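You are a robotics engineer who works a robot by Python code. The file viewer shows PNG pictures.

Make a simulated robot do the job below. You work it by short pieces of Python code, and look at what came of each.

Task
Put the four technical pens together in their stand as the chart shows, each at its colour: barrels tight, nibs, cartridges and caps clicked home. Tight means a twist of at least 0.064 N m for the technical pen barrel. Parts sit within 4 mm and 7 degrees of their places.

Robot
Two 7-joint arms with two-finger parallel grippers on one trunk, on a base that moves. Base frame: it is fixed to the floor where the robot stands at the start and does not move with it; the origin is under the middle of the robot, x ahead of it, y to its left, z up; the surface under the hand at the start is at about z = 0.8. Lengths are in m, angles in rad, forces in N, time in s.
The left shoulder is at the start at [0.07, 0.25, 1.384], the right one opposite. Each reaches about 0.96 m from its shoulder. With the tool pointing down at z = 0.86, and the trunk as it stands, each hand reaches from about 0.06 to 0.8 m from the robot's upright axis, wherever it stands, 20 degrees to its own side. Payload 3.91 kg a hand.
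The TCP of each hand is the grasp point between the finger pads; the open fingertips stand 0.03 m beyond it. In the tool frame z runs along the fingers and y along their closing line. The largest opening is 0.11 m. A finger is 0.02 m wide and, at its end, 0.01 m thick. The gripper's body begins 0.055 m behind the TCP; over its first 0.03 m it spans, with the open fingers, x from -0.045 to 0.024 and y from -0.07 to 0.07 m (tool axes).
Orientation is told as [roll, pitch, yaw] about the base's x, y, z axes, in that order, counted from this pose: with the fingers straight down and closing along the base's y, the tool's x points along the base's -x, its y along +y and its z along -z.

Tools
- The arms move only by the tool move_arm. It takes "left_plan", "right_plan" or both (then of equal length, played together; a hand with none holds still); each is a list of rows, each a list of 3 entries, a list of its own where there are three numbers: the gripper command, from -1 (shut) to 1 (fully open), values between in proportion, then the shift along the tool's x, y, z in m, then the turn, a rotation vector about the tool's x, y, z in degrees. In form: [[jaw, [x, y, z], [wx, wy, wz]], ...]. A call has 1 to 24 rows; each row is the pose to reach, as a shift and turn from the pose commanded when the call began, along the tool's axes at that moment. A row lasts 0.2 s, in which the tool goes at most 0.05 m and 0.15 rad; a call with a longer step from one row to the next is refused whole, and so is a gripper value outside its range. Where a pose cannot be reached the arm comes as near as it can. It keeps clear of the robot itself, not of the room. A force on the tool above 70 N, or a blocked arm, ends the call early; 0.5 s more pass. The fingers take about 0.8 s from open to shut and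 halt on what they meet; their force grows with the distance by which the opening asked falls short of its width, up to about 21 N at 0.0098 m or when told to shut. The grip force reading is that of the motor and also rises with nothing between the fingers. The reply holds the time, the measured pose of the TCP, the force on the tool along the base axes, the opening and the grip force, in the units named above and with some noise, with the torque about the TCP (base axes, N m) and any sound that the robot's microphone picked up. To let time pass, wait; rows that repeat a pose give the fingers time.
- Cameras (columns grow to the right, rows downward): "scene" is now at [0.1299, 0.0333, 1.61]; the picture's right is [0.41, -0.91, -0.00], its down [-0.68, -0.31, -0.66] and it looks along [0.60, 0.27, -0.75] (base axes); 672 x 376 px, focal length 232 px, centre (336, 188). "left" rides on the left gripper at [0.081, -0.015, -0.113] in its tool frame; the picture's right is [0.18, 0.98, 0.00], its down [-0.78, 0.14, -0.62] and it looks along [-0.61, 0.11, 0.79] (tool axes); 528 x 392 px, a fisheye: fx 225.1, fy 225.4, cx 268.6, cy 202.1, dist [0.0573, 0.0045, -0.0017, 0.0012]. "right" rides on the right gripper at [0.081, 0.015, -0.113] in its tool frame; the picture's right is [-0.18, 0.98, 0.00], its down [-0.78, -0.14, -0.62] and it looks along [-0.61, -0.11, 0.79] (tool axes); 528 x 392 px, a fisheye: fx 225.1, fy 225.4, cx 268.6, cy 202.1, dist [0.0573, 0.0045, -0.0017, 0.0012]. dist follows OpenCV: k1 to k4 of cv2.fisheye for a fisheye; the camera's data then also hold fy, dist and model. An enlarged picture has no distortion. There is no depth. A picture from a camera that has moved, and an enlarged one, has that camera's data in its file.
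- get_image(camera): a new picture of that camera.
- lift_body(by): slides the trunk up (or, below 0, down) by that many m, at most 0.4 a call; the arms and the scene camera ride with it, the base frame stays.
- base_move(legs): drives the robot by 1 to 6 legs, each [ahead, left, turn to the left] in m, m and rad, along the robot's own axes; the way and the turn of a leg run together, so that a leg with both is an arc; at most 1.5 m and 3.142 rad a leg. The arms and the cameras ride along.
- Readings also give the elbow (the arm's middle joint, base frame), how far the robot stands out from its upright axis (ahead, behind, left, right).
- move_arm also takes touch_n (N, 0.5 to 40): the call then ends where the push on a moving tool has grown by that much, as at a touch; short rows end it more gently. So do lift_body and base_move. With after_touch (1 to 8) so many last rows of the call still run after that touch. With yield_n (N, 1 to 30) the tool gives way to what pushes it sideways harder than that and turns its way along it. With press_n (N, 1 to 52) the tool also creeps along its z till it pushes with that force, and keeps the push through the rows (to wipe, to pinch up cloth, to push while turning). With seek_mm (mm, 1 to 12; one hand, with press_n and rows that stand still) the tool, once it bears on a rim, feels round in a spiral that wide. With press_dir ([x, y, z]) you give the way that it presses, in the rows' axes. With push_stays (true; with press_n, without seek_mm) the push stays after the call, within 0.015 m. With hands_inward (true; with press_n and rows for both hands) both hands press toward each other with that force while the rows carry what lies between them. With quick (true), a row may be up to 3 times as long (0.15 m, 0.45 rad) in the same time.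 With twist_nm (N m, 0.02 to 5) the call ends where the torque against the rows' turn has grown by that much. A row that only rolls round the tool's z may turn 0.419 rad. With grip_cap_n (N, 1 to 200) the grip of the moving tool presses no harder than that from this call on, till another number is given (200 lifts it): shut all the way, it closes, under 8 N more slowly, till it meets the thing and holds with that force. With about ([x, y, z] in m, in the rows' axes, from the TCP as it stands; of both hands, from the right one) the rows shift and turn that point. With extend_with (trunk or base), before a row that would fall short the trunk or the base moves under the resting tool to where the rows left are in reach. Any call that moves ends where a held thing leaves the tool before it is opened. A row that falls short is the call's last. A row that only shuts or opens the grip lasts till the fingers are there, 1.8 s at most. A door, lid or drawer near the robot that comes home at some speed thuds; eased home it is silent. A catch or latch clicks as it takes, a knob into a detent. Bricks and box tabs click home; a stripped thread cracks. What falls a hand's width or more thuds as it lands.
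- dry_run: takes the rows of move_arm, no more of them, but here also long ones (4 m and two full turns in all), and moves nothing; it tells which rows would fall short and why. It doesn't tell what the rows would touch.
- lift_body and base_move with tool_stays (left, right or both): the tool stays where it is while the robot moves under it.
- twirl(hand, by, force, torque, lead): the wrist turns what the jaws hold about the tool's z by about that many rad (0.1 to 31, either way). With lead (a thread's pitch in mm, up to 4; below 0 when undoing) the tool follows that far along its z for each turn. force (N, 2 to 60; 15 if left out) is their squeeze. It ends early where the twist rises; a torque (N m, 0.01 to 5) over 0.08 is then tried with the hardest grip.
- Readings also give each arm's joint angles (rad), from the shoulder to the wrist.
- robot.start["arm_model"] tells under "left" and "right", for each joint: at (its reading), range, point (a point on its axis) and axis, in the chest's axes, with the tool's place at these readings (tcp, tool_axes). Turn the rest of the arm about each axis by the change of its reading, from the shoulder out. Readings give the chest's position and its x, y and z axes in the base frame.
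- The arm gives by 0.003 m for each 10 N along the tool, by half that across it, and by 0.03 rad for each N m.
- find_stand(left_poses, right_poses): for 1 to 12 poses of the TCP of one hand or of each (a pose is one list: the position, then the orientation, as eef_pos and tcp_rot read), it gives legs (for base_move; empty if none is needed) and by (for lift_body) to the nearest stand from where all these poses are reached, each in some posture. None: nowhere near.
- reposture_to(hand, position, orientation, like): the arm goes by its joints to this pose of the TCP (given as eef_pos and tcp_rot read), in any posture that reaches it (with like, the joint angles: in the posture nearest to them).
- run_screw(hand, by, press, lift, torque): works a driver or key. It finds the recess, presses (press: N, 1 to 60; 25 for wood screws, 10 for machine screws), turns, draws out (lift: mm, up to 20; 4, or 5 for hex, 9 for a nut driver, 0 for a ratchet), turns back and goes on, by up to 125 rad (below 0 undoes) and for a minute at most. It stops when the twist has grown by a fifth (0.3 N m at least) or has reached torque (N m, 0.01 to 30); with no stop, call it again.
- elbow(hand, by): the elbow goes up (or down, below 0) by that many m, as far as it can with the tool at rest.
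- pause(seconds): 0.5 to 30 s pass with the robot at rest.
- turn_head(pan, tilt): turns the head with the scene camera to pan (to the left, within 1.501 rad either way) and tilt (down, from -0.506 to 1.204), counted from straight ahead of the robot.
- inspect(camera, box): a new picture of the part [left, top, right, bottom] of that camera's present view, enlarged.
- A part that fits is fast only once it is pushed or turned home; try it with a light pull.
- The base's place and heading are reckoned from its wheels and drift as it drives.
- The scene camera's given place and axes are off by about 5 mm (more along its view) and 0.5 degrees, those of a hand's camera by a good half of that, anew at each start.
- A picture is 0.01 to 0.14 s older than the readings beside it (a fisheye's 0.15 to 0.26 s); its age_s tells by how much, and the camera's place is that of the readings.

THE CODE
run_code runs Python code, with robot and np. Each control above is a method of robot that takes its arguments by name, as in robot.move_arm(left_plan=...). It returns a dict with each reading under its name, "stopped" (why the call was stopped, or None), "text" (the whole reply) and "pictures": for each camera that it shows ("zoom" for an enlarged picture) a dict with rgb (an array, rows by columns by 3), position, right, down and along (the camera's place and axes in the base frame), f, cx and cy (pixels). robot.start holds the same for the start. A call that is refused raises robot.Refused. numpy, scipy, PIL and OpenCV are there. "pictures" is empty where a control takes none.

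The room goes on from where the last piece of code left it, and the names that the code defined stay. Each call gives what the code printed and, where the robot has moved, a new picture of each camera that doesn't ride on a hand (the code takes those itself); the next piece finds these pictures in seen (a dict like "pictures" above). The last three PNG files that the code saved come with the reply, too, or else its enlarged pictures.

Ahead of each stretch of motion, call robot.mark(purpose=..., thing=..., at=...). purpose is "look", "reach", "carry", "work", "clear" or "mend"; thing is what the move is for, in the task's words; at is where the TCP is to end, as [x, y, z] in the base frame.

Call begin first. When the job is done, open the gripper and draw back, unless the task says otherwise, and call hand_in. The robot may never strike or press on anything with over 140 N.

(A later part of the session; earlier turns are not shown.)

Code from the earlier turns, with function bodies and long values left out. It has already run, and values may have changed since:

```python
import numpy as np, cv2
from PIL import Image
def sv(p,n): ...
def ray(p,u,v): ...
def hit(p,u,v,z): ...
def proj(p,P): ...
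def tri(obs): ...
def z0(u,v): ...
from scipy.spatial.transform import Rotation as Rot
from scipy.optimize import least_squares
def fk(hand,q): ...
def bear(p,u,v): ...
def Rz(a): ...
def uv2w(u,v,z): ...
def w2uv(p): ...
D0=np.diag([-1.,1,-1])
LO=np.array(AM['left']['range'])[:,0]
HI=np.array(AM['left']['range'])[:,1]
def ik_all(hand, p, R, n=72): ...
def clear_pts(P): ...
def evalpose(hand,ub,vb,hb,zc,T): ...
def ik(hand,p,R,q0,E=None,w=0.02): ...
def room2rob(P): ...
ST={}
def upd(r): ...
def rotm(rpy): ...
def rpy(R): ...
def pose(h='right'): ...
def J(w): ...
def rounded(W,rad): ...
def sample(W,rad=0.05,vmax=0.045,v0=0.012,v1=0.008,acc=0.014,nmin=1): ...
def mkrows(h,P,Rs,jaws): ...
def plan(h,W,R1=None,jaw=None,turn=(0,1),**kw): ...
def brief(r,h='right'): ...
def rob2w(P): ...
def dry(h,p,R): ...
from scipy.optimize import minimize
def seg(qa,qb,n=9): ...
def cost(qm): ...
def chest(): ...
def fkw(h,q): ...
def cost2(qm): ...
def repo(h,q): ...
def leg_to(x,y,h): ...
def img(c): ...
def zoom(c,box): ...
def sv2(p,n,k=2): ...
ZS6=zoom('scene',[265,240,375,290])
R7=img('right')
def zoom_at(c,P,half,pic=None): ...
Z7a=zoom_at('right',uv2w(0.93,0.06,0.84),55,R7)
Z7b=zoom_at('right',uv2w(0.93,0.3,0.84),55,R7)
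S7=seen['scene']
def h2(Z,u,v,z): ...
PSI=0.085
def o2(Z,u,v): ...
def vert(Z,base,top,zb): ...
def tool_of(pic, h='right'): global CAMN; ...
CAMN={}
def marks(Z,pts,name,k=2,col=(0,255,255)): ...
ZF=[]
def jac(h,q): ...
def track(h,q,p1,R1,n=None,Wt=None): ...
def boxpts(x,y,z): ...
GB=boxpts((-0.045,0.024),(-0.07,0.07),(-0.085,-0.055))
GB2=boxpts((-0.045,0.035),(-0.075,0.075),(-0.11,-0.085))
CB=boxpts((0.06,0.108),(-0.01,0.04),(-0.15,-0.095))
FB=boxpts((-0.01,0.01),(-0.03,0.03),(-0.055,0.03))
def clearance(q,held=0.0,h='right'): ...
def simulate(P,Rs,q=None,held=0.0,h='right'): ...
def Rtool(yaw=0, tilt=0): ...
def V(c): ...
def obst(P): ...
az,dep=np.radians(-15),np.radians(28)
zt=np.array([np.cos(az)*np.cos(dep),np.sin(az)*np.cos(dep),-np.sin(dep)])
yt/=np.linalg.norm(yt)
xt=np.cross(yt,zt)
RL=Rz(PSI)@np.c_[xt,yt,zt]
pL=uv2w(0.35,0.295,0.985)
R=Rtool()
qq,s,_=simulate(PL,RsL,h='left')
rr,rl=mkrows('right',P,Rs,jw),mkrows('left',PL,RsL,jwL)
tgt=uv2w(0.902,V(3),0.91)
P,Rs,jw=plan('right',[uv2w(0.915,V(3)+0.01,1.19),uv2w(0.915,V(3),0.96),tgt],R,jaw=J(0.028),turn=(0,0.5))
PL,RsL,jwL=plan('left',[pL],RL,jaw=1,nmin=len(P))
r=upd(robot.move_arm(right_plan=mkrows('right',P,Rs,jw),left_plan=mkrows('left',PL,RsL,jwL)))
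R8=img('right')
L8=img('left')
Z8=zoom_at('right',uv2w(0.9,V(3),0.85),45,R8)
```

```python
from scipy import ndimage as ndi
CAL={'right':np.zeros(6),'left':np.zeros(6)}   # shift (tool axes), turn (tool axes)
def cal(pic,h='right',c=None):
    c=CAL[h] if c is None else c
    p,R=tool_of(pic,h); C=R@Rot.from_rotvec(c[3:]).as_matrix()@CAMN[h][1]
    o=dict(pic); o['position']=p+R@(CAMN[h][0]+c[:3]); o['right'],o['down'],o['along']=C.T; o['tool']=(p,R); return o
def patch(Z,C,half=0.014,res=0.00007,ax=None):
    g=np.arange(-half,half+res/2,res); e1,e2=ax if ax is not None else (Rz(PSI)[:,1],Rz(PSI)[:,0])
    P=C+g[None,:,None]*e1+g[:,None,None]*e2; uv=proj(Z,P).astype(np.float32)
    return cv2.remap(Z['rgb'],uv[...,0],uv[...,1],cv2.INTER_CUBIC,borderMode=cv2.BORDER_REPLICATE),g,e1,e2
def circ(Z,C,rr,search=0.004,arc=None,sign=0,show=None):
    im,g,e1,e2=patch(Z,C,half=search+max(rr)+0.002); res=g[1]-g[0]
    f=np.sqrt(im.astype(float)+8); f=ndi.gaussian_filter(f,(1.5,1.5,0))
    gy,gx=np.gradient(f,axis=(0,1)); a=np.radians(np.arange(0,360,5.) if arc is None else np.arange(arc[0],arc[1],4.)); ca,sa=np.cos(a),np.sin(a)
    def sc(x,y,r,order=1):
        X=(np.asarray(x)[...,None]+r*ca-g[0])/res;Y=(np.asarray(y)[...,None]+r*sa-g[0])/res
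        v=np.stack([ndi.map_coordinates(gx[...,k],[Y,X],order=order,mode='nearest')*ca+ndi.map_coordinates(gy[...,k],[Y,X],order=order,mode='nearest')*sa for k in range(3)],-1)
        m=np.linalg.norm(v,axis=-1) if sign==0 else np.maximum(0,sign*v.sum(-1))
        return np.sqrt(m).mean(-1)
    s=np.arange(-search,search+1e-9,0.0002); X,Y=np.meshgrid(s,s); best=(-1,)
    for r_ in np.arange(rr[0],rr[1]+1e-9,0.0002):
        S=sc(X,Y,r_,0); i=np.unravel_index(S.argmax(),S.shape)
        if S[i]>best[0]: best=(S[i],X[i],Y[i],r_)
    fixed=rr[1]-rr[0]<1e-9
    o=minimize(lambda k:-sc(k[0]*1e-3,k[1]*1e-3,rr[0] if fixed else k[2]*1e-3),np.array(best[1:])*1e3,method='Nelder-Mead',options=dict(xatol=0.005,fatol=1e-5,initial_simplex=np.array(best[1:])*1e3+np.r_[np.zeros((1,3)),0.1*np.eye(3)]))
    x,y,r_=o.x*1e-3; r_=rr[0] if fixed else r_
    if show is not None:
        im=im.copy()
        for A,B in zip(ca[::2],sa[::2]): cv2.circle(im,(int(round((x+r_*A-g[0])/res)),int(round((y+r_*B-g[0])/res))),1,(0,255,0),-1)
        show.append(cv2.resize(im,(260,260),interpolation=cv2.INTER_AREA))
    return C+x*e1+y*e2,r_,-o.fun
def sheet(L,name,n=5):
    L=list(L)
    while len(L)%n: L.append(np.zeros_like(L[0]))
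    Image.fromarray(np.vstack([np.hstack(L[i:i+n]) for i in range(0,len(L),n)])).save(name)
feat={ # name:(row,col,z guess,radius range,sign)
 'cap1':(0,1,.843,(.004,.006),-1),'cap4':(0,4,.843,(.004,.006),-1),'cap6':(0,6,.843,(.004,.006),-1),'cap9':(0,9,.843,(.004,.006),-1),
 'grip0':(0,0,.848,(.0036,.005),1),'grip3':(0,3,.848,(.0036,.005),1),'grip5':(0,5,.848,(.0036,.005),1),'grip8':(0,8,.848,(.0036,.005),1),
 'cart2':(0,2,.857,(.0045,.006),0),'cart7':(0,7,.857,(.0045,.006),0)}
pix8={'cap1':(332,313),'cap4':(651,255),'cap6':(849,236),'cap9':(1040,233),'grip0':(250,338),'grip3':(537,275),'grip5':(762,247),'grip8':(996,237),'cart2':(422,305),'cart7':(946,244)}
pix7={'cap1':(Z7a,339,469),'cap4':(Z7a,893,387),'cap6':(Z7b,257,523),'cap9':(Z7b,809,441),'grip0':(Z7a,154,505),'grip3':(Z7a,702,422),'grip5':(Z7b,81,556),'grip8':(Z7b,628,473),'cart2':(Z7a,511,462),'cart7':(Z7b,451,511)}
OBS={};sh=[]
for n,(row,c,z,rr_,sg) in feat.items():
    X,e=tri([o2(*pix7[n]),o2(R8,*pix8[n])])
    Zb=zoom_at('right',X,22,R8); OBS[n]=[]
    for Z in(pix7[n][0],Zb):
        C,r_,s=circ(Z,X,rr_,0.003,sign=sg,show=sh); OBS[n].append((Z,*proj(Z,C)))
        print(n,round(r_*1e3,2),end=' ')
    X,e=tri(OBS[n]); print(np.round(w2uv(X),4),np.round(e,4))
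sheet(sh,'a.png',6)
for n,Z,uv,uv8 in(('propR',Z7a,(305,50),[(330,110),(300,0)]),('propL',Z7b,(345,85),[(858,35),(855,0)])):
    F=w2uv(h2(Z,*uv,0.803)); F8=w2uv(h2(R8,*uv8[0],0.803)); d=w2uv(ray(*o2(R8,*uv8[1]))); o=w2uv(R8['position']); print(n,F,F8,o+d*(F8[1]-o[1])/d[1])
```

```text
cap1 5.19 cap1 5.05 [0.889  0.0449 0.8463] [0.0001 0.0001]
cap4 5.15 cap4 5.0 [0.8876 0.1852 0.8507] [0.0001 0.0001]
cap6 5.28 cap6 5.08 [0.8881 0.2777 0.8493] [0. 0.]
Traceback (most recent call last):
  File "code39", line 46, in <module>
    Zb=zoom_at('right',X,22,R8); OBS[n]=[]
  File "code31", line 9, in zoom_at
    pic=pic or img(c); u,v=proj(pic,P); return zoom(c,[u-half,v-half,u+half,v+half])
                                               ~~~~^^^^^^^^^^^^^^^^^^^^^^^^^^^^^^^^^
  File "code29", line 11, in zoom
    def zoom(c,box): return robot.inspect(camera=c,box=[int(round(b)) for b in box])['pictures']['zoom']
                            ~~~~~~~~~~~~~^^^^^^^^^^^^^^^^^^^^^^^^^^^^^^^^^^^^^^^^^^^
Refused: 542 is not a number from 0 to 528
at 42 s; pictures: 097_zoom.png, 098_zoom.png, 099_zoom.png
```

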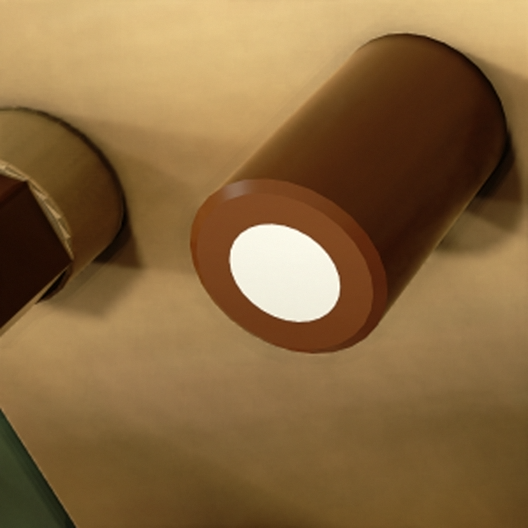

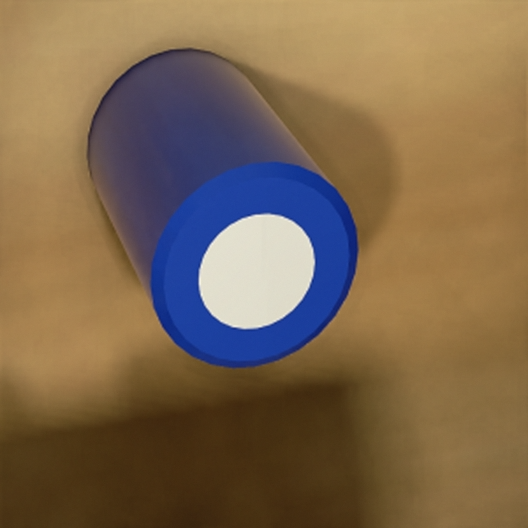

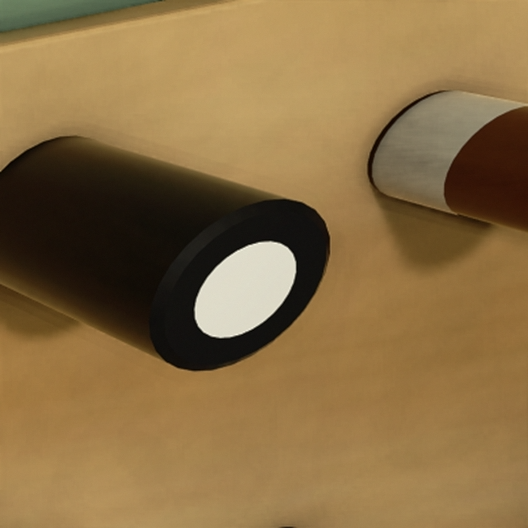

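```python
def zoom_at(c,P,half,pic=None):
    pic=pic or img(c); u,v=proj(cal(pic,c) if c!='scene' else pic,P); H,W=pic['rgb'].shape[:2]
    return zoom(c,[max(0,u-half),max(0,v-half),min(W,u+half),min(H,v+half)])
OBS={};sh=[]
for n,(row,c,z,rr_,sg) in feat.items():
    X,e=tri([o2(*pix7[n]),o2(R8,*pix8[n])])
    Zb=zoom_at('right',X,22,R8); OBS[n]=[]
    for Z in(pix7[n][0],Zb):
        C,r_,s=circ(Z,X,rr_,0.003,sign=sg,show=sh); OBS[n].append((Z,*proj(Z,C)))
        print(n,round(r_*1e3,2),end=' ')
    X,e=tri(OBS[n]); print(np.round(w2uv(X),4),np.round(e,4))
sheet(sh,'a.png',6)
for n,Z,uv,uv8 in(('propR',Z7a,(305,50),[(330,110),(300,0)]),('propL',Z7b,(345,85),[(858,35),(855,0)])):
    F=w2uv(h2(Z,*uv,0.803)); F8=w2uv(h2(R8,*uv8[0],0.803)); d=w2uv(ray(*o2(R8,*uv8[1]))); o=w2uv(R8['position']); print(n,F,F8,o+d*(F8[1]-o[1])/d[1])
Zp=zoom('right',[100,0,220,80]); sv(Zp,'b.png')
```

```text
cap1 5.19 cap1 5.05 [0.889  0.0449 0.8463] [0.0001 0.0001]
cap4 5.15 cap4 5.0 [0.8876 0.1852 0.8507] [0.0001 0.0001]
cap6 5.28 cap6 5.08 [0.8881 0.2777 0.8493] [0. 0.]
cap9 5.22 cap9 5.17 [0.8886 0.4173 0.8478] [0.0001 0.0001]
grip0 4.36 grip0 4.68 [ 0.8884 -0.0011  0.8537] [0.0002 0.0002]
grip3 4.35 grip3 4.67 [0.8872 0.1393 0.8575] [0.0003 0.0003]
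grip5 4.38 grip5 4.59 [0.8878 0.2313 0.8559] [0.0001 0.0001]
grip8 4.38 grip8 4.48 [0.8884 0.3708 0.8541] [0.0001 0.0001]
cart2 5.99 cart2 5.66 [0.8882 0.0922 0.8629] [0. 0.]
cart7 5.96 cart7 6.03 [0.8882 0.3242 0.8627] [0.0001 0.0001]
propR [0.80378304 0.05517442 0.803     ] [0.80256479 0.0567962  0.803     ] [0.74737094 0.0567962  0.80122147]
propL [0.79984683 0.30879349 0.803     ] [0.79914243 0.30900605 0.803     ] [0.78189001 0.30900605 0.80133949]
at 42 s; pictures: a.png, b.png
```

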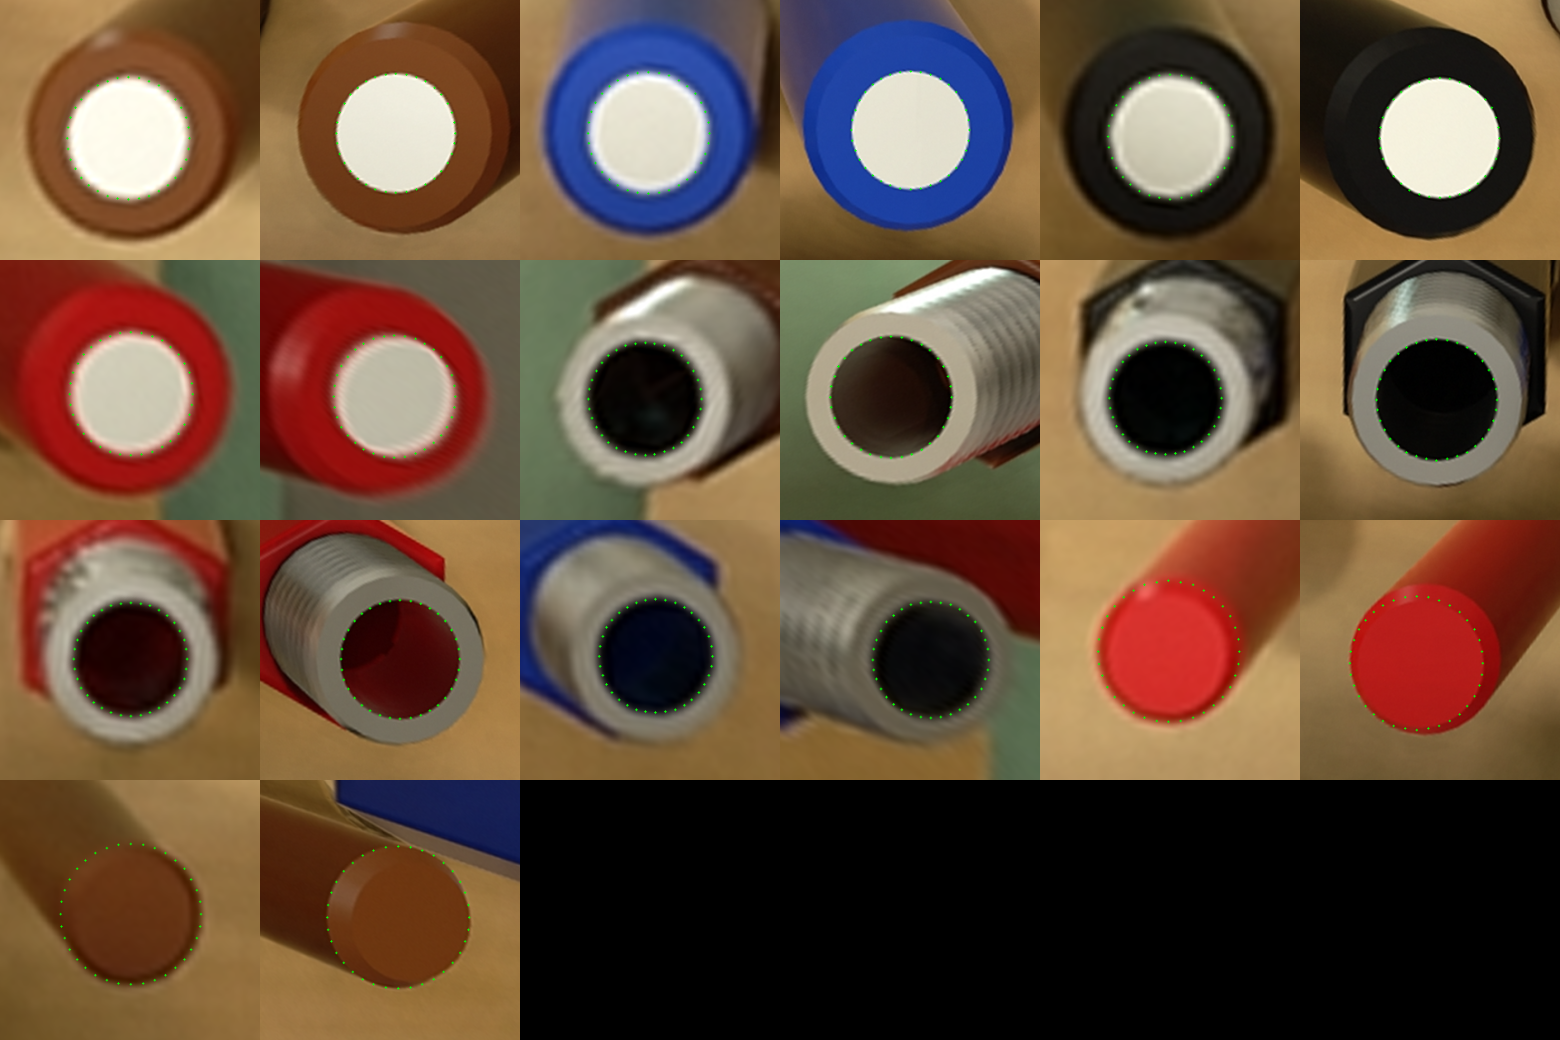

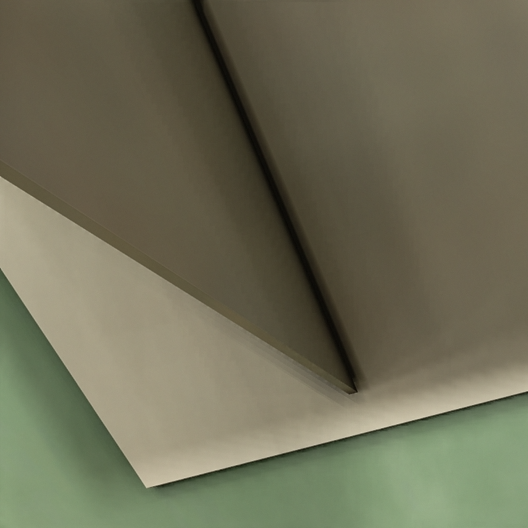

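```python
d=w2uv(ray(Zp,0,168)); o=w2uv(Zp['position']); print('prop edge',o+d*(0.056-o[1])/d[1])
FOBS=[(o2(ZF[0],590,268),[.01,-.0549,.03]),(o2(ZF[0],737,612),[-.01,-.0549,.03]),(o2(ZF[1],572,268),[.01,.0549,.03]),(o2(ZF[1],552,655),[-.01,.0549,.03]),
      (o2(Z8,302,713),[.01,-.01405,.03]),(o2(Z8,766,637),[.01,.01405,.03]),(o2(Z8,370,995),[-.01,-.01405,.03])]
names=[n for n in OBS if n[:3]!='car']
def resid(x,verbose=False):
    c=x[:6]; e=[]
    for (Z,u,v),P in FOBS:
        Zc=cal(Z,'right',c); p,R=Zc['tool']; P=np.array(P)*[1+x[6],1,1]+[0,np.sign(P[1])*x[7],0]
        e+=list((proj(Zc,p+R@P)-[u,v])/Zc['f']*0.17/0.0003)
    for i,n in enumerate(names):
        X=np.r_[x[10+2*i:12+2*i],x[8] if n[:3]=='cap' else x[9]]
        for Z,u,v in OBS[n]:
            Zc=cal(Z,'right',c); e+=list((proj(Zc,X)-[u,v])/Zc['f']/0.001)
    e+=list(c[:3]/0.004)+list(c[3:]/0.006)+[x[6]/0.05,x[7]/0.001]
    return np.array(e)
x0=np.r_[np.zeros(8),0.848,0.855,np.concatenate([tri(OBS[n])[0][:2] for n in names])]
s=least_squares(resid,x0,x_scale=1e-3); x=s.x; print(np.round(x[:10],4),s.cost); print(np.round(resid(x),1))
cov=np.linalg.inv(s.jac.T@s.jac); print('sd',np.round(np.sqrt(np.diag(cov))[:10],4))
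for i,n in enumerate(names): print(n,np.round(w2uv([*x[10+2*i:12+2*i],0]),4))
CAL['right']=x[:6].copy()
print(tool_of(R8)[0],ST['right_eef_pos'],rpy(tool_of(R8)[1]),rpy(tool_of(R7)[1]))
```

```text
prop edge [0.77606235 0.056      0.89446393]
[ 3.000e-04 -4.200e-03  3.200e-03 -2.100e-03  2.000e-04  1.000e-03
  1.820e-02  8.000e-04  8.449e-01  8.511e-01] 20.23583686640635
[-0.5  0.6  1.2  2.3  0.3 -0.3 -0.1  1.8 -0.4  0.1 -0.2  0.1 -0.4 -4.7
 -0.5 -0.5  0.2  0.2  0.3 -0.1 -0.1  0.   0.6  0.2 -0.2 -0.2 -0.4  0.7
  0.1 -0.1 -0.8 -0.6  0.3  0.2  0.1 -0.2 -0.   0.1  0.5  0.1 -0.2 -0.1
 -0.4  0.6  0.1 -0.1  0.1 -1.1  0.8 -0.4  0.   0.2  0.4  0.8]
sd [0.0004 0.0002 0.0007 0.0009 0.0007 0.0022 0.013  0.0002 0.0008 0.0008]
cap1 [0.8877 0.0422 0.    ]
cap4 [0.8881 0.1818 0.    ]
cap6 [0.8884 0.2748 0.    ]
cap9 [0.8887 0.4138 0.    ]
grip0 [ 0.8874 -0.0043  0.    ]
grip3 [0.8878 0.1353 0.    ]
grip5 [0.8882 0.2283 0.    ]
grip8 [0.8884 0.3673 0.    ]
[0.88864952 0.21159784 0.90887521] [0.8887, 0.2143, 0.9095] [0.0011937  0.00371823 0.08344531] [0.001 0.001 0.116]
at 42 s; pictures: none, as the robot has not moved
```

```python
print(R8['position'],img('right')['position'])
r=upd(robot.pause(seconds=0.5)); pic=img('right'); p,R=pose(); print(p,r['right_tcp_rot'],pic['position'],np.round(R.T@(pic['position']-p),4),np.round((R.T@np.c_[pic['right'],pic['down'],pic['along']]).T,4))
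p=np.array(robot.start['right_eef_pos']);R=rotm(robot.start['right_tcp_rot'])
print('start',np.round(R.T@(np.array([ 0.4192, -0.0038,  1.1345])-p),4),np.round(np.array([[1.787e-01, 9.839e-01, 4.000e-04],[ 0.7762, -0.1412,  0.6145],[ 0.6047, -0.1095, -0.7888]])@R,4))
print(robot.get_image(camera='right')['text'])
```

```text
[0.8062 0.2204 1.022 ] [0.8062 0.2204 1.022 ]
[0.8883 0.214  0.909 ] [0.001, -0.001, 0.085] [0.8058 0.2202 1.0215] [ 0.0816  0.0133 -0.1126] [[-0.1775  0.9841  0.0013]
 [-0.777  -0.1393 -0.6138]
 [-0.6039 -0.11    0.7895]]
start [ 0.0822  0.0142 -0.1119] [[-0.1777  0.9841 -0.0019]
 [-0.7745 -0.141  -0.6167]
 [-0.6072 -0.1081  0.7871]]
taken
at 43 s; pictures: scene
```

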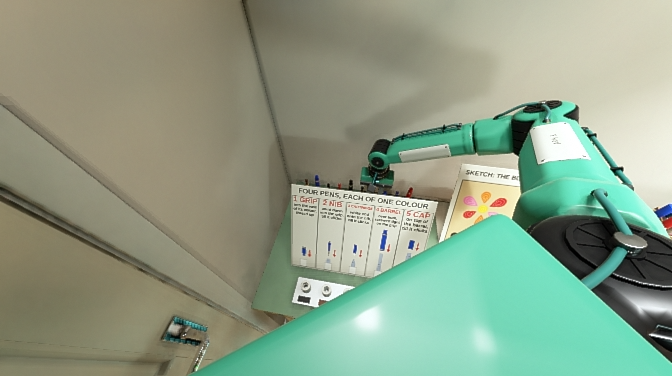

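```python
FOBS=FOBS[:6]
s=least_squares(resid,x,x_scale=1e-3); x=s.x; print(np.round(x[:10],4),s.cost); CAL['right']=x[:6].copy()
print([np.round(w2uv([*x[10+2*i:12+2*i],0])[:2],4).tolist() for i in range(8)])
def V(c): return -0.0043+0.04648*c
Z8c=cal(Z8); G3=np.r_[x[10+2*5:12+2*5],x[9]]
def onaxis(Z,uv,C,r):
    # height of a point seen at uv that lies on the near side of a vertical cylinder (C, r)
    d=ray(Z,*uv);o=Z['position']; a=d[:2]@d[:2];b=2*d[:2]@(o-C)[:2];c=(o-C)[:2]@(o-C)[:2]-r*r; t=(-b-np.sqrt(max(0,b*b-4*a*c)))/(2*a); return o+t*d
sh=[]
print('thread outer',circ(Z8c,G3,(.006,.0075),0.001,show=sh)[1])
for z in (0.840,0.842,0.844):
    Pp=[h2(Z8c,u,v,z) for u,v in [(491,250),(611,293),(630,420),(392,334),(418,455)]]; print(z,[np.round((w2uv(p)-w2uv(G3))[:2]*1e3,1).tolist() for p in Pp])
for uv in [(491,250),(491,152),(510,107)]: print(uv,onaxis(Z8c,o2(Z8c,*uv)[1:],G3,0.0095 if uv[0]<500 else 0.0092))
R8=img('right')
Za=zoom_at('right',uv2w(0.948,V(0.5),0.85),45,R8); sv2(Za,'a.png')
Zb=zoom_at('right',uv2w(0.948,V(5.7),0.85),55,R8); sv2(Zb,'b.png')
Zc=zoom_at('right',uv2w(0.888,V(5),0.83),30,R8); sv2(Zc,'c.png')
```

```text
[ 0.000e+00 -4.300e-03  3.000e-03 -1.700e-03  5.000e-04 -3.000e-04
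 -1.710e-02  8.000e-04  8.450e-01  8.512e-01] 3.715312092853506
[[0.8881, 0.042], [0.8883, 0.1818], [0.8885, 0.2748], [0.8886, 0.4138], [0.8879, -0.0044], [0.8881, 0.1353], [0.8883, 0.2282], [0.8884, 0.3672]]
thread outer 0.006456848901236498
0.84 [[-8.7, 0.0], [-4.1, 8.0], [5.6, 8.0], [-4.0, -8.3], [5.5, -8.2]]
0.842 [[-9.3, 0.1], [-4.8, 8.1], [4.8, 8.0], [-4.7, -8.0], [4.7, -8.0]]
0.844 [[-10.0, 0.3], [-5.5, 8.1], [4.0, 8.1], [-5.4, -7.8], [3.9, -7.8]]
(491, 250) [0.86398153 0.20953812 0.84255333]
(491, 152) [0.86399034 0.20941705 0.81927791]
(510, 107) [0.86428971 0.21089659 0.80632002]
at 43 s; pictures: a.png, b.png, c.png
```

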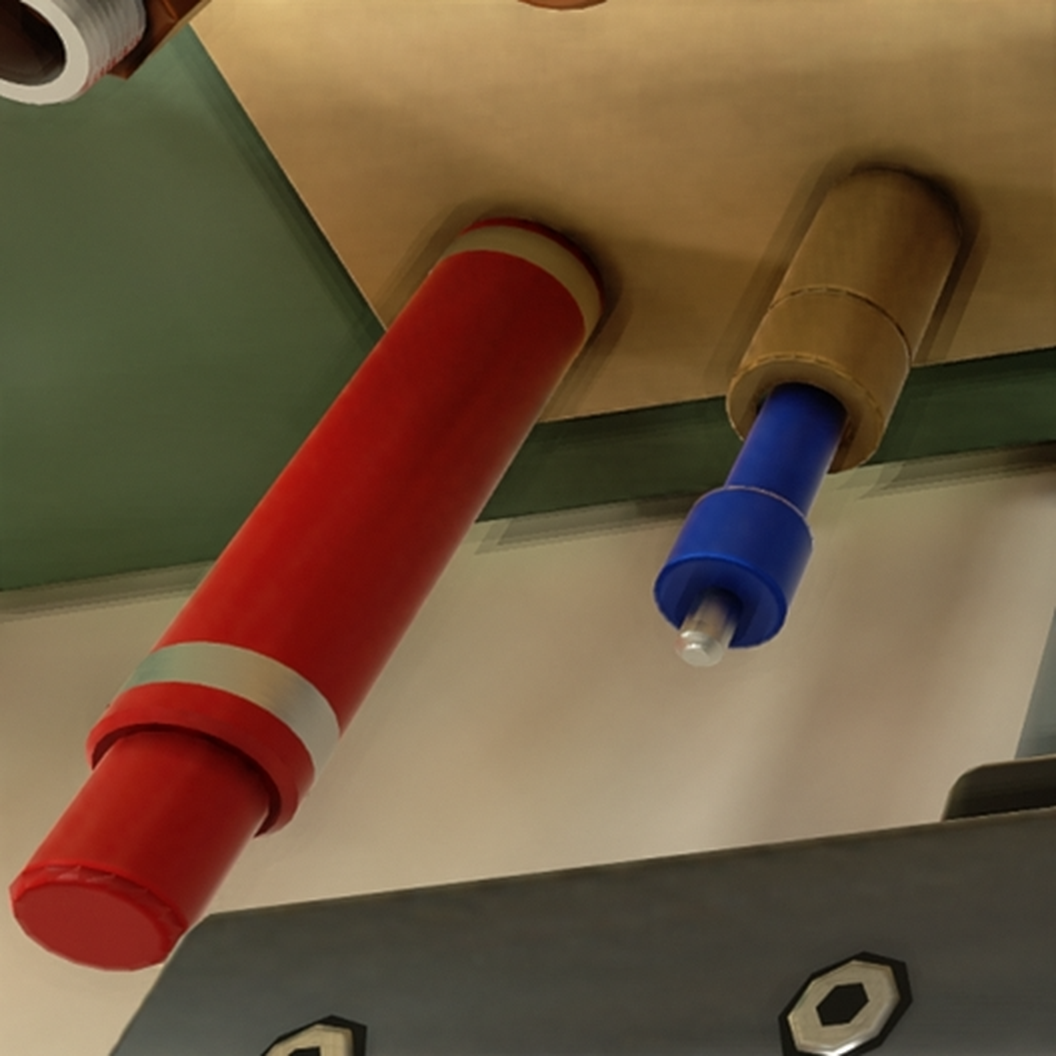

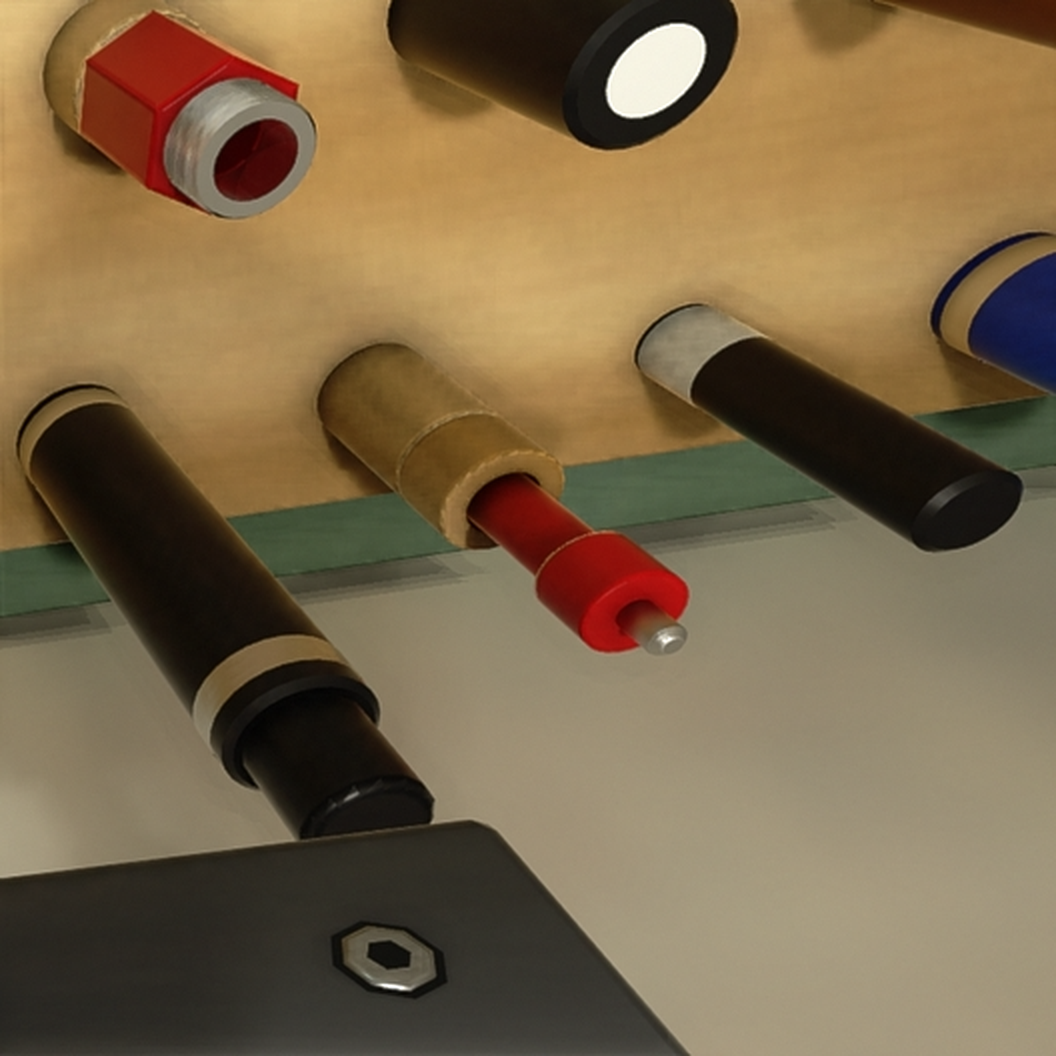

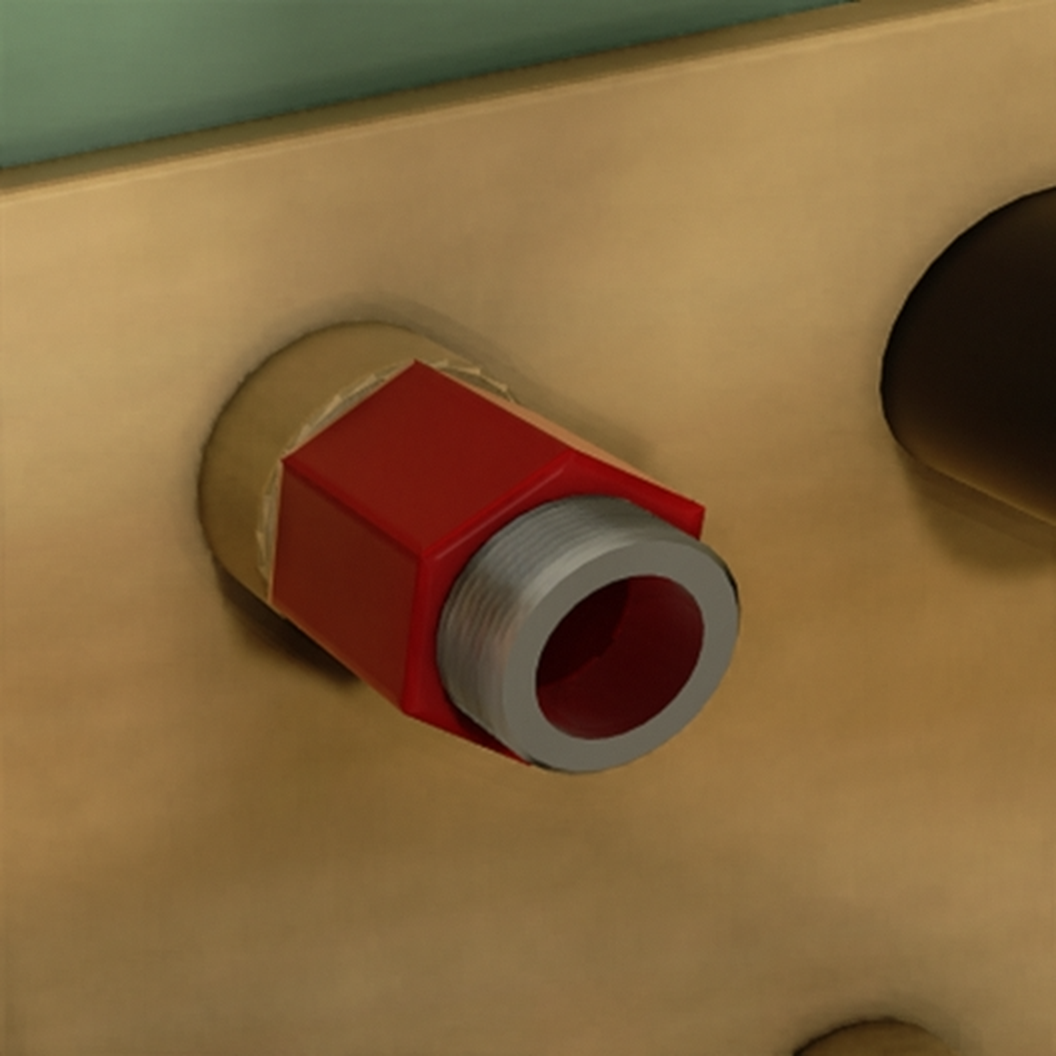

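```python
Zac,Zbc,Z7ac,Z7bc=cal(Za),cal(Zb),cal(Z7a),cal(Z7b)
for n,a,b in [('red barrel top',(Zac,98,922),(Z7ac,181,805)),('blue nib pin',(Zac,699,652),(Z7ac,385,740)),('red nib pin',(Zbc,668,639),(Z7bc,281,784)),('black cart',(Zbc,972,513),(Z7bc,442,734))]:
    X,e=tri([o2(*a),o2(*b)]); print(n,np.round(w2uv(X),4),np.round(e,4))
C=uv2w(0.948,V(6),0)
sh=[]
for n,z,rr_,arc in [('head top',.864,(.005,.007),None),('holder top',.836,(.007,.009),(170,370))]:
    for zz in (z-.002,z,z+.002):
        X,r_,s=circ(Zbc,C+[0,0,zz],rr_,0.003,arc=arc,show=sh); print(n,zz,np.round(w2uv(X),4),r_,s)
for uv,r_ in [((560,553),.006),((604,604),.006),((450,490),.008),((405,455),.008),((335,368),.008)]: print(uv,w2uv(onaxis(Zbc,o2(Zbc,*uv)[1:],C,r_)))
C=uv2w(0.948,V(0),0)
for uv,r_ in [((215,743),.0088),((243,693),.0088),((258,660),.0088),((535,228),.0088),((120,878),.0066)]: print(uv,w2uv(onaxis(Zac,o2(Zac,*uv)[1:],C,r_)))
sheet(sh,'c.png',3)
for u,v in [(162,110),(516,168)]: print('well top',w2uv(hit(ZS6,u,v,0.85)))
Image.fromarray(ZS6['rgb']).crop((340,110,570,235)).resize((1380,750),Image.BICUBIC).save('a.png')
L8=img('left'); ZL8=zoom_at('left',uv2w(0.553,0.285,0.84),40,L8); sv2(ZL8,'b.png')
```

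```text
red barrel top [ 0.9451 -0.0037  0.9011] [0.0001 0.0001]
blue nib pin [0.9475 0.0411 0.8744] [0.0004 0.0004]
red nib pin [0.9468 0.275  0.8752] [0.0009 0.0009]
black cart [0.9463 0.3211 0.8592] [0.0006 0.0006]
head top 0.862 [0.9441 0.2729 0.862 ] 0.005832488895975401 0.7108734674963155
head top 0.864 [0.9505 0.2776 0.864 ] 0.00488837813544343 0.46374865633909734
head top 0.866 [0.9487 0.2777 0.866 ] 0.006125729908938299 0.7872436773577708
holder top 0.834 [0.9512 0.2778 0.834 ] 0.006557061911811612 0.4888836617860858
holder top 0.836 [0.9515 0.2773 0.836 ] 0.00706620659966376 0.5510324789208919
holder top 0.838 [0.9481 0.2768 0.838 ] 0.008237191984484664 0.5565344652705655
(560, 553) [0.94291726 0.27139162 0.85876302]
(604, 604) [0.9435903  0.27051127 0.8695884 ]
(450, 490) [0.94355625 0.2679277  0.83966372]
(405, 455) [0.94396115 0.26767437 0.82824074]
(335, 368) [0.94197072 0.26932188 0.80263796]
(215, 743) [9.40925707e-01 9.33964349e-04 8.84991694e-01]
(243, 693) [9.40689602e-01 5.98783818e-04 8.78941616e-01]
(258, 660) [9.40399192e-01 1.34830053e-04 8.74870486e-01]
(535, 228) [ 0.93969784 -0.00138209  0.80234102]
(120, 878) [ 0.94223298 -0.00109042  0.89898055]
well top [0.55145434 0.3167348  0.85      ]
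well top [0.55308626 0.11759996 0.85      ]
at 43 s; pictures: c.png, a.png, b.png
```

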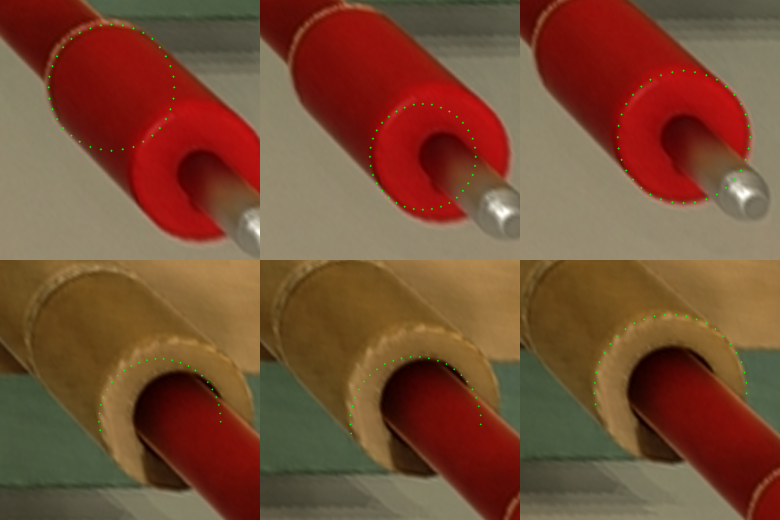

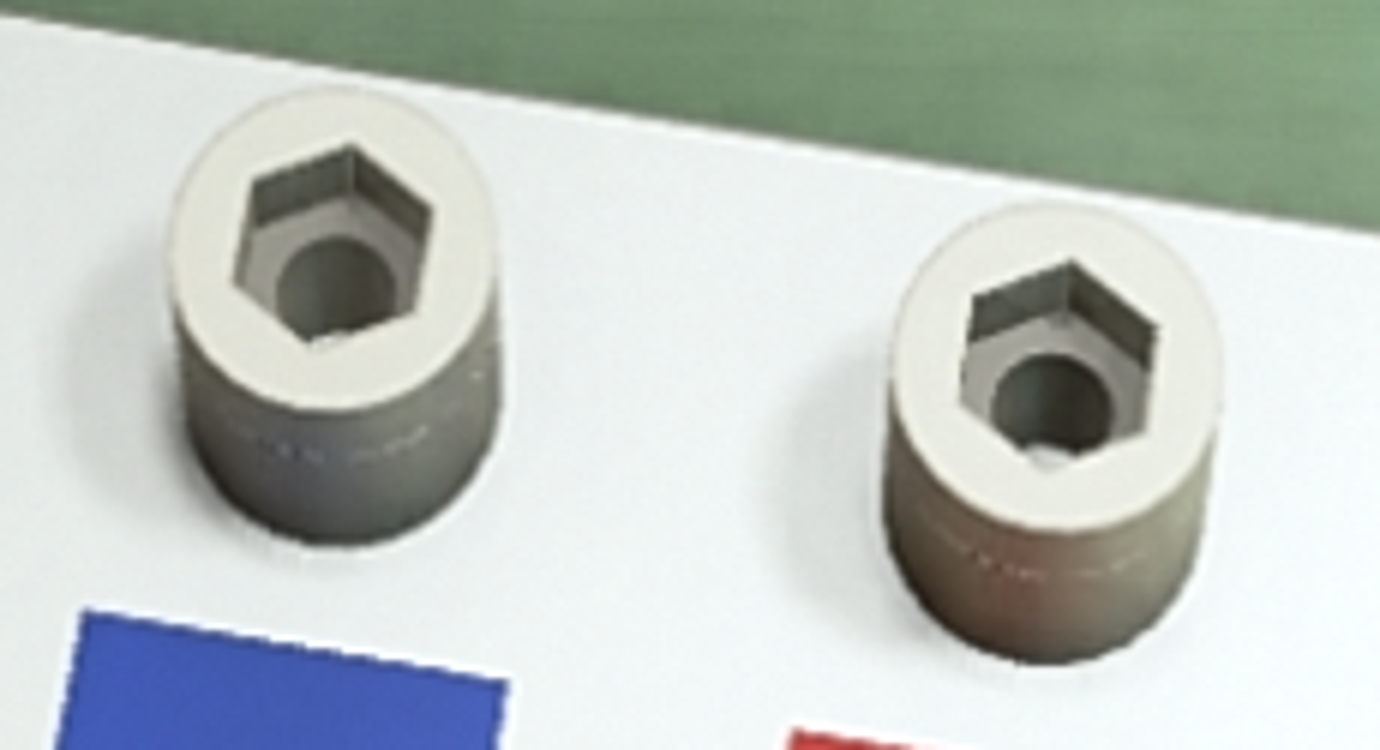

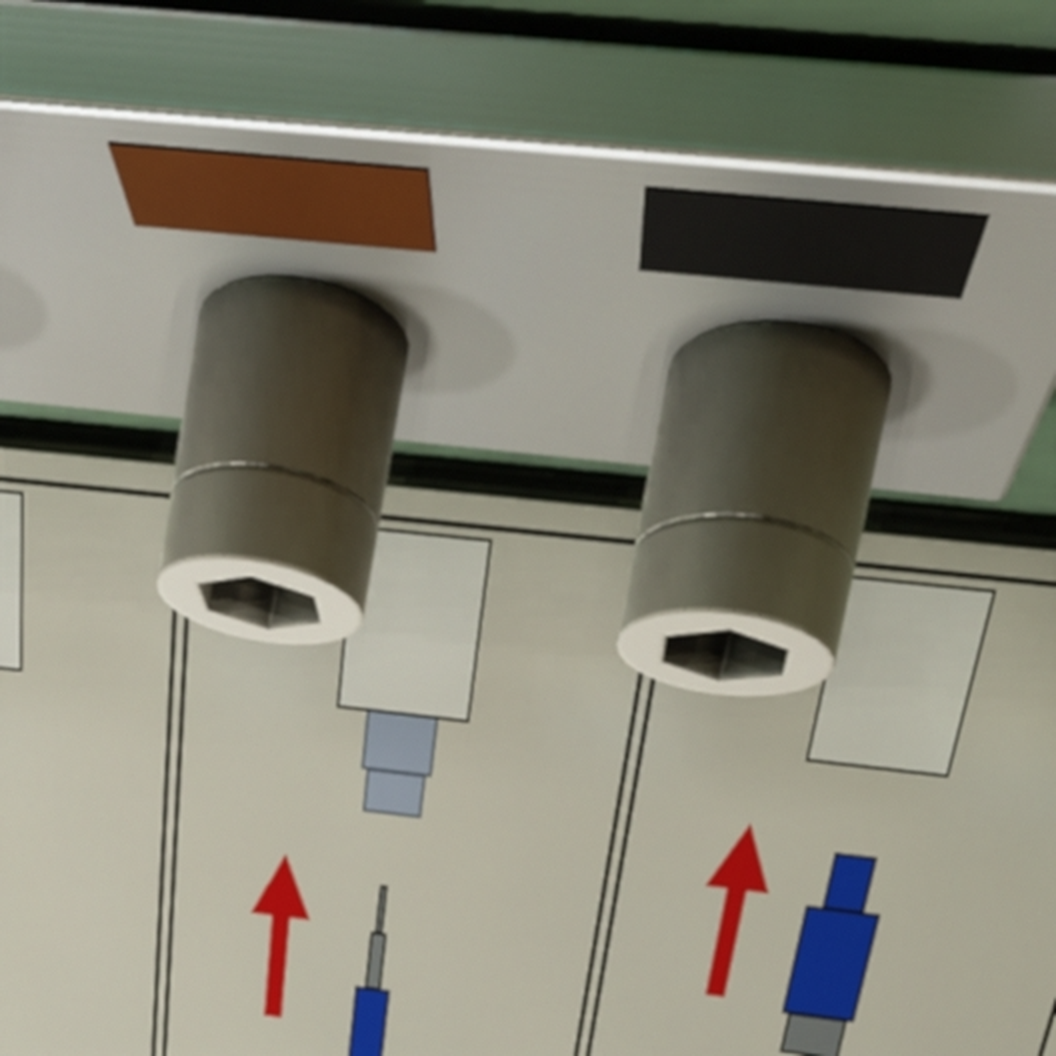

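```python
CUR={}
def snap(h='right'):
    pic=img(h); CUR[h]=pic; CUR[h+'_p']=tool_of(pic,h)[0]; return pic
def pose(h='right'):
    p=CUR['right_p'] if h=='right' else np.array(ST[h+'_eef_pos'])
    return p.copy(),rotm(ST[h+'_tcp_rot'])
def mv(rows,**kw):
    r=upd(robot.move_arm(right_plan=rows,**kw)); snap(); rep(r); return r
def rep(r):
    print('t',r['clock'],'stop:',r['stopped'],'| uvz',np.round(w2uv(CUR['right_p']),4).tolist(),'rot',r['right_tcp_rot'],'F',r['right_wrist_force'],'T',r['right_torque'],'w',r['right_gripper_width'],'g',r['right_grip_force'])
    known=('clock','left','right_','right joints allow','trunk travel','robot x','stands out','chest','head pan')
    for l in r['text'].split('\n'):
        if l and not l.startswith(known): print('   >>',l)
def go(W,R1=None,jaw=None,held=0.0,minclear=0.008,extra=[],mv_kw={},**kw):
    P,Rs,jw=plan('right',W,R1,jaw=jaw,**kw); q,s,m=simulate(P,Rs,held=held)
    print(len(P),'rows',s)
    assert m>minclear,'too close'
    rows=mkrows('right',P,Rs,jw)
    for j in extra: rows.append([j,rows[-1][1],rows[-1][2]])
    return mv(rows,**mv_kw)
snap()
R=Rtool(); tgt=np.r_[G3[:2],0.864]
robot.mark(purpose='reach',thing='black grip',at=tgt.tolist())
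go([tgt+[0,0,0.025],tgt],R,jaw=J(0.028),rad=0.02,v0=0.01,v1=0.006,acc=0.008)
def measure(C,rr,sign=1,half=22,search=0.003,arc=None,name='a.png'):
    Z=cal(zoom_at('right',C,half,CUR['right'])); sh=[]; X,r_,s=circ(Z,C,rr,search,sign=sign,show=sh,arc=arc); p,R=Z['tool']
    im=Image.fromarray(np.hstack([cv2.resize(Z['rgb'],(520,520)),cv2.resize(sh[0],(520,520))])); im.save(name)
    print('centre',np.round(w2uv(X),4),'r',round(r_*1e3,2),'score',round(s,2),'in tool',np.round(R.T@(X-p)*1e3,2)); return X,Z
X,Z=measure(G3,(.004,.005),half=36)
```

```text
4 rows upper:117w fore:44w wrist:46w body:49w cam:23c fing:84w held:86w lim:0.72
t 44.0 stop: None | uvz [0.8876, 0.1346, 0.8642] rot [0.001, -0.001, 0.085] F [0.2, -0.3, -0.5] T [-0.03, 0.02, 0.0] w 0.0281 g 0.1
centre [0.8866 0.1358 0.8512] r 4.59 score 2.0 in tool [ 0.98  1.21 12.99]
at 44 s; pictures: scene, a.png
```

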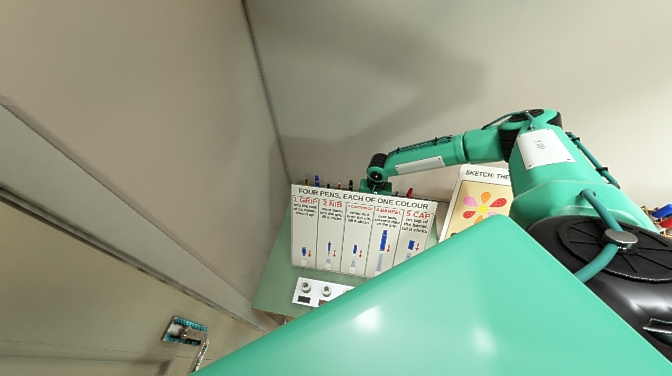

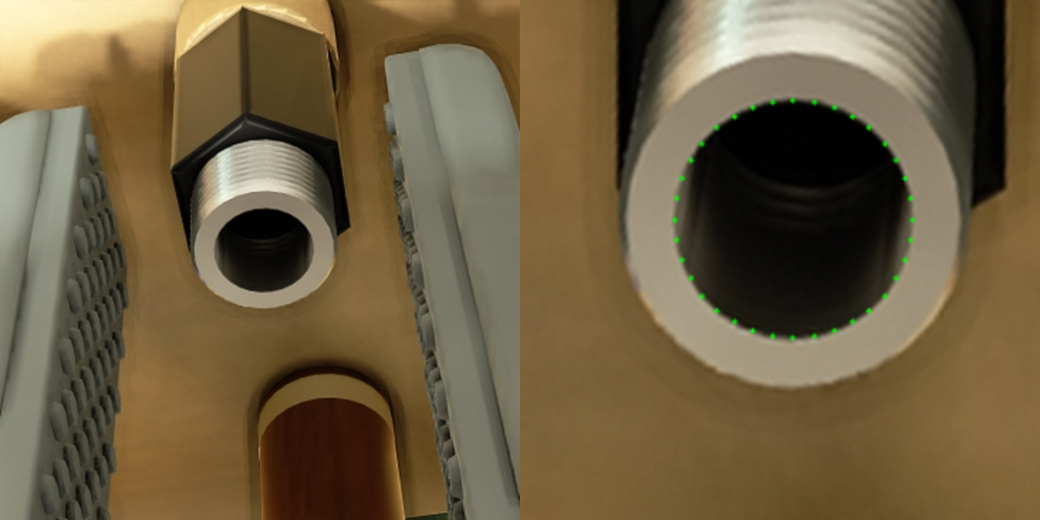

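```python
sh=[]
for n in ['cap1','cap4','cap6','grip0','grip5']:
    i=names.index(n); C=np.r_[x[10+2*i:12+2*i],x[8] if n[:3]=='cap' else x[9]]
    Zr=zoom_at('right',C,22,CUR['right']); Z=cal(Zr); X,r_,s=circ(Z,C,feat[n][3],0.003,sign=feat[n][4],show=sh); print(n,np.round(w2uv(X-C)*1e3,2),round(r_*1e3,2)); OBS[n].append((Zr,*proj(Z,X)))
sheet(sh,'a.png')
print(w2uv(ST['right_eef_pos']),w2uv(CUR['right_p']),rpy(tool_of(CUR['right'])[1]))
```

```text
cap1 [-1.36  0.63  0.  ] 5.07
cap4 [-1.55  0.45  0.  ] 5.06
cap6 [-1.72  0.26  0.  ] 5.08
grip0 [-1.33  0.74  0.  ] 4.6
grip5 [-1.76  0.27  0.  ] 4.59
[0.88785498 0.13721857 0.8656    ] [0.88761068 0.1345671  0.86417637] [0.00021361 0.00266557 0.08392699]
at 44 s; pictures: a.png
```

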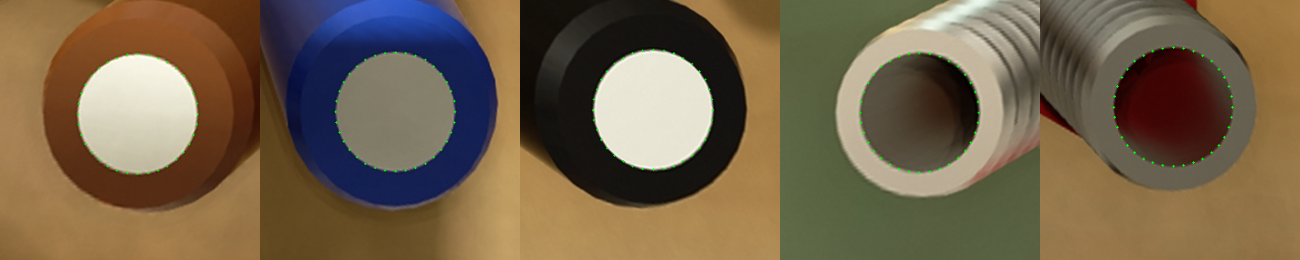

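```python
d=[0.0008,0.0012,0]
r=mv([[J(0.028),d,[0,0,0]],[-1,d,[0,0,0]]])
X,Z=measure(X if 0 else G3,(.004,.005),half=36)
```

```text
t 44.7 stop: None | uvz [0.8869, 0.1364, 0.8634] rot [0.001, -0.001, 0.087] F [-0.2, -0.4, -0.7] T [0.0, 0.01, 0.0] w 0.0153 g 21.0
centre [0.8863 0.1366 0.8512] r 4.56 score 1.96 in tool [ 0.63  0.15 12.26]
at 45 s; pictures: scene, a.png
```

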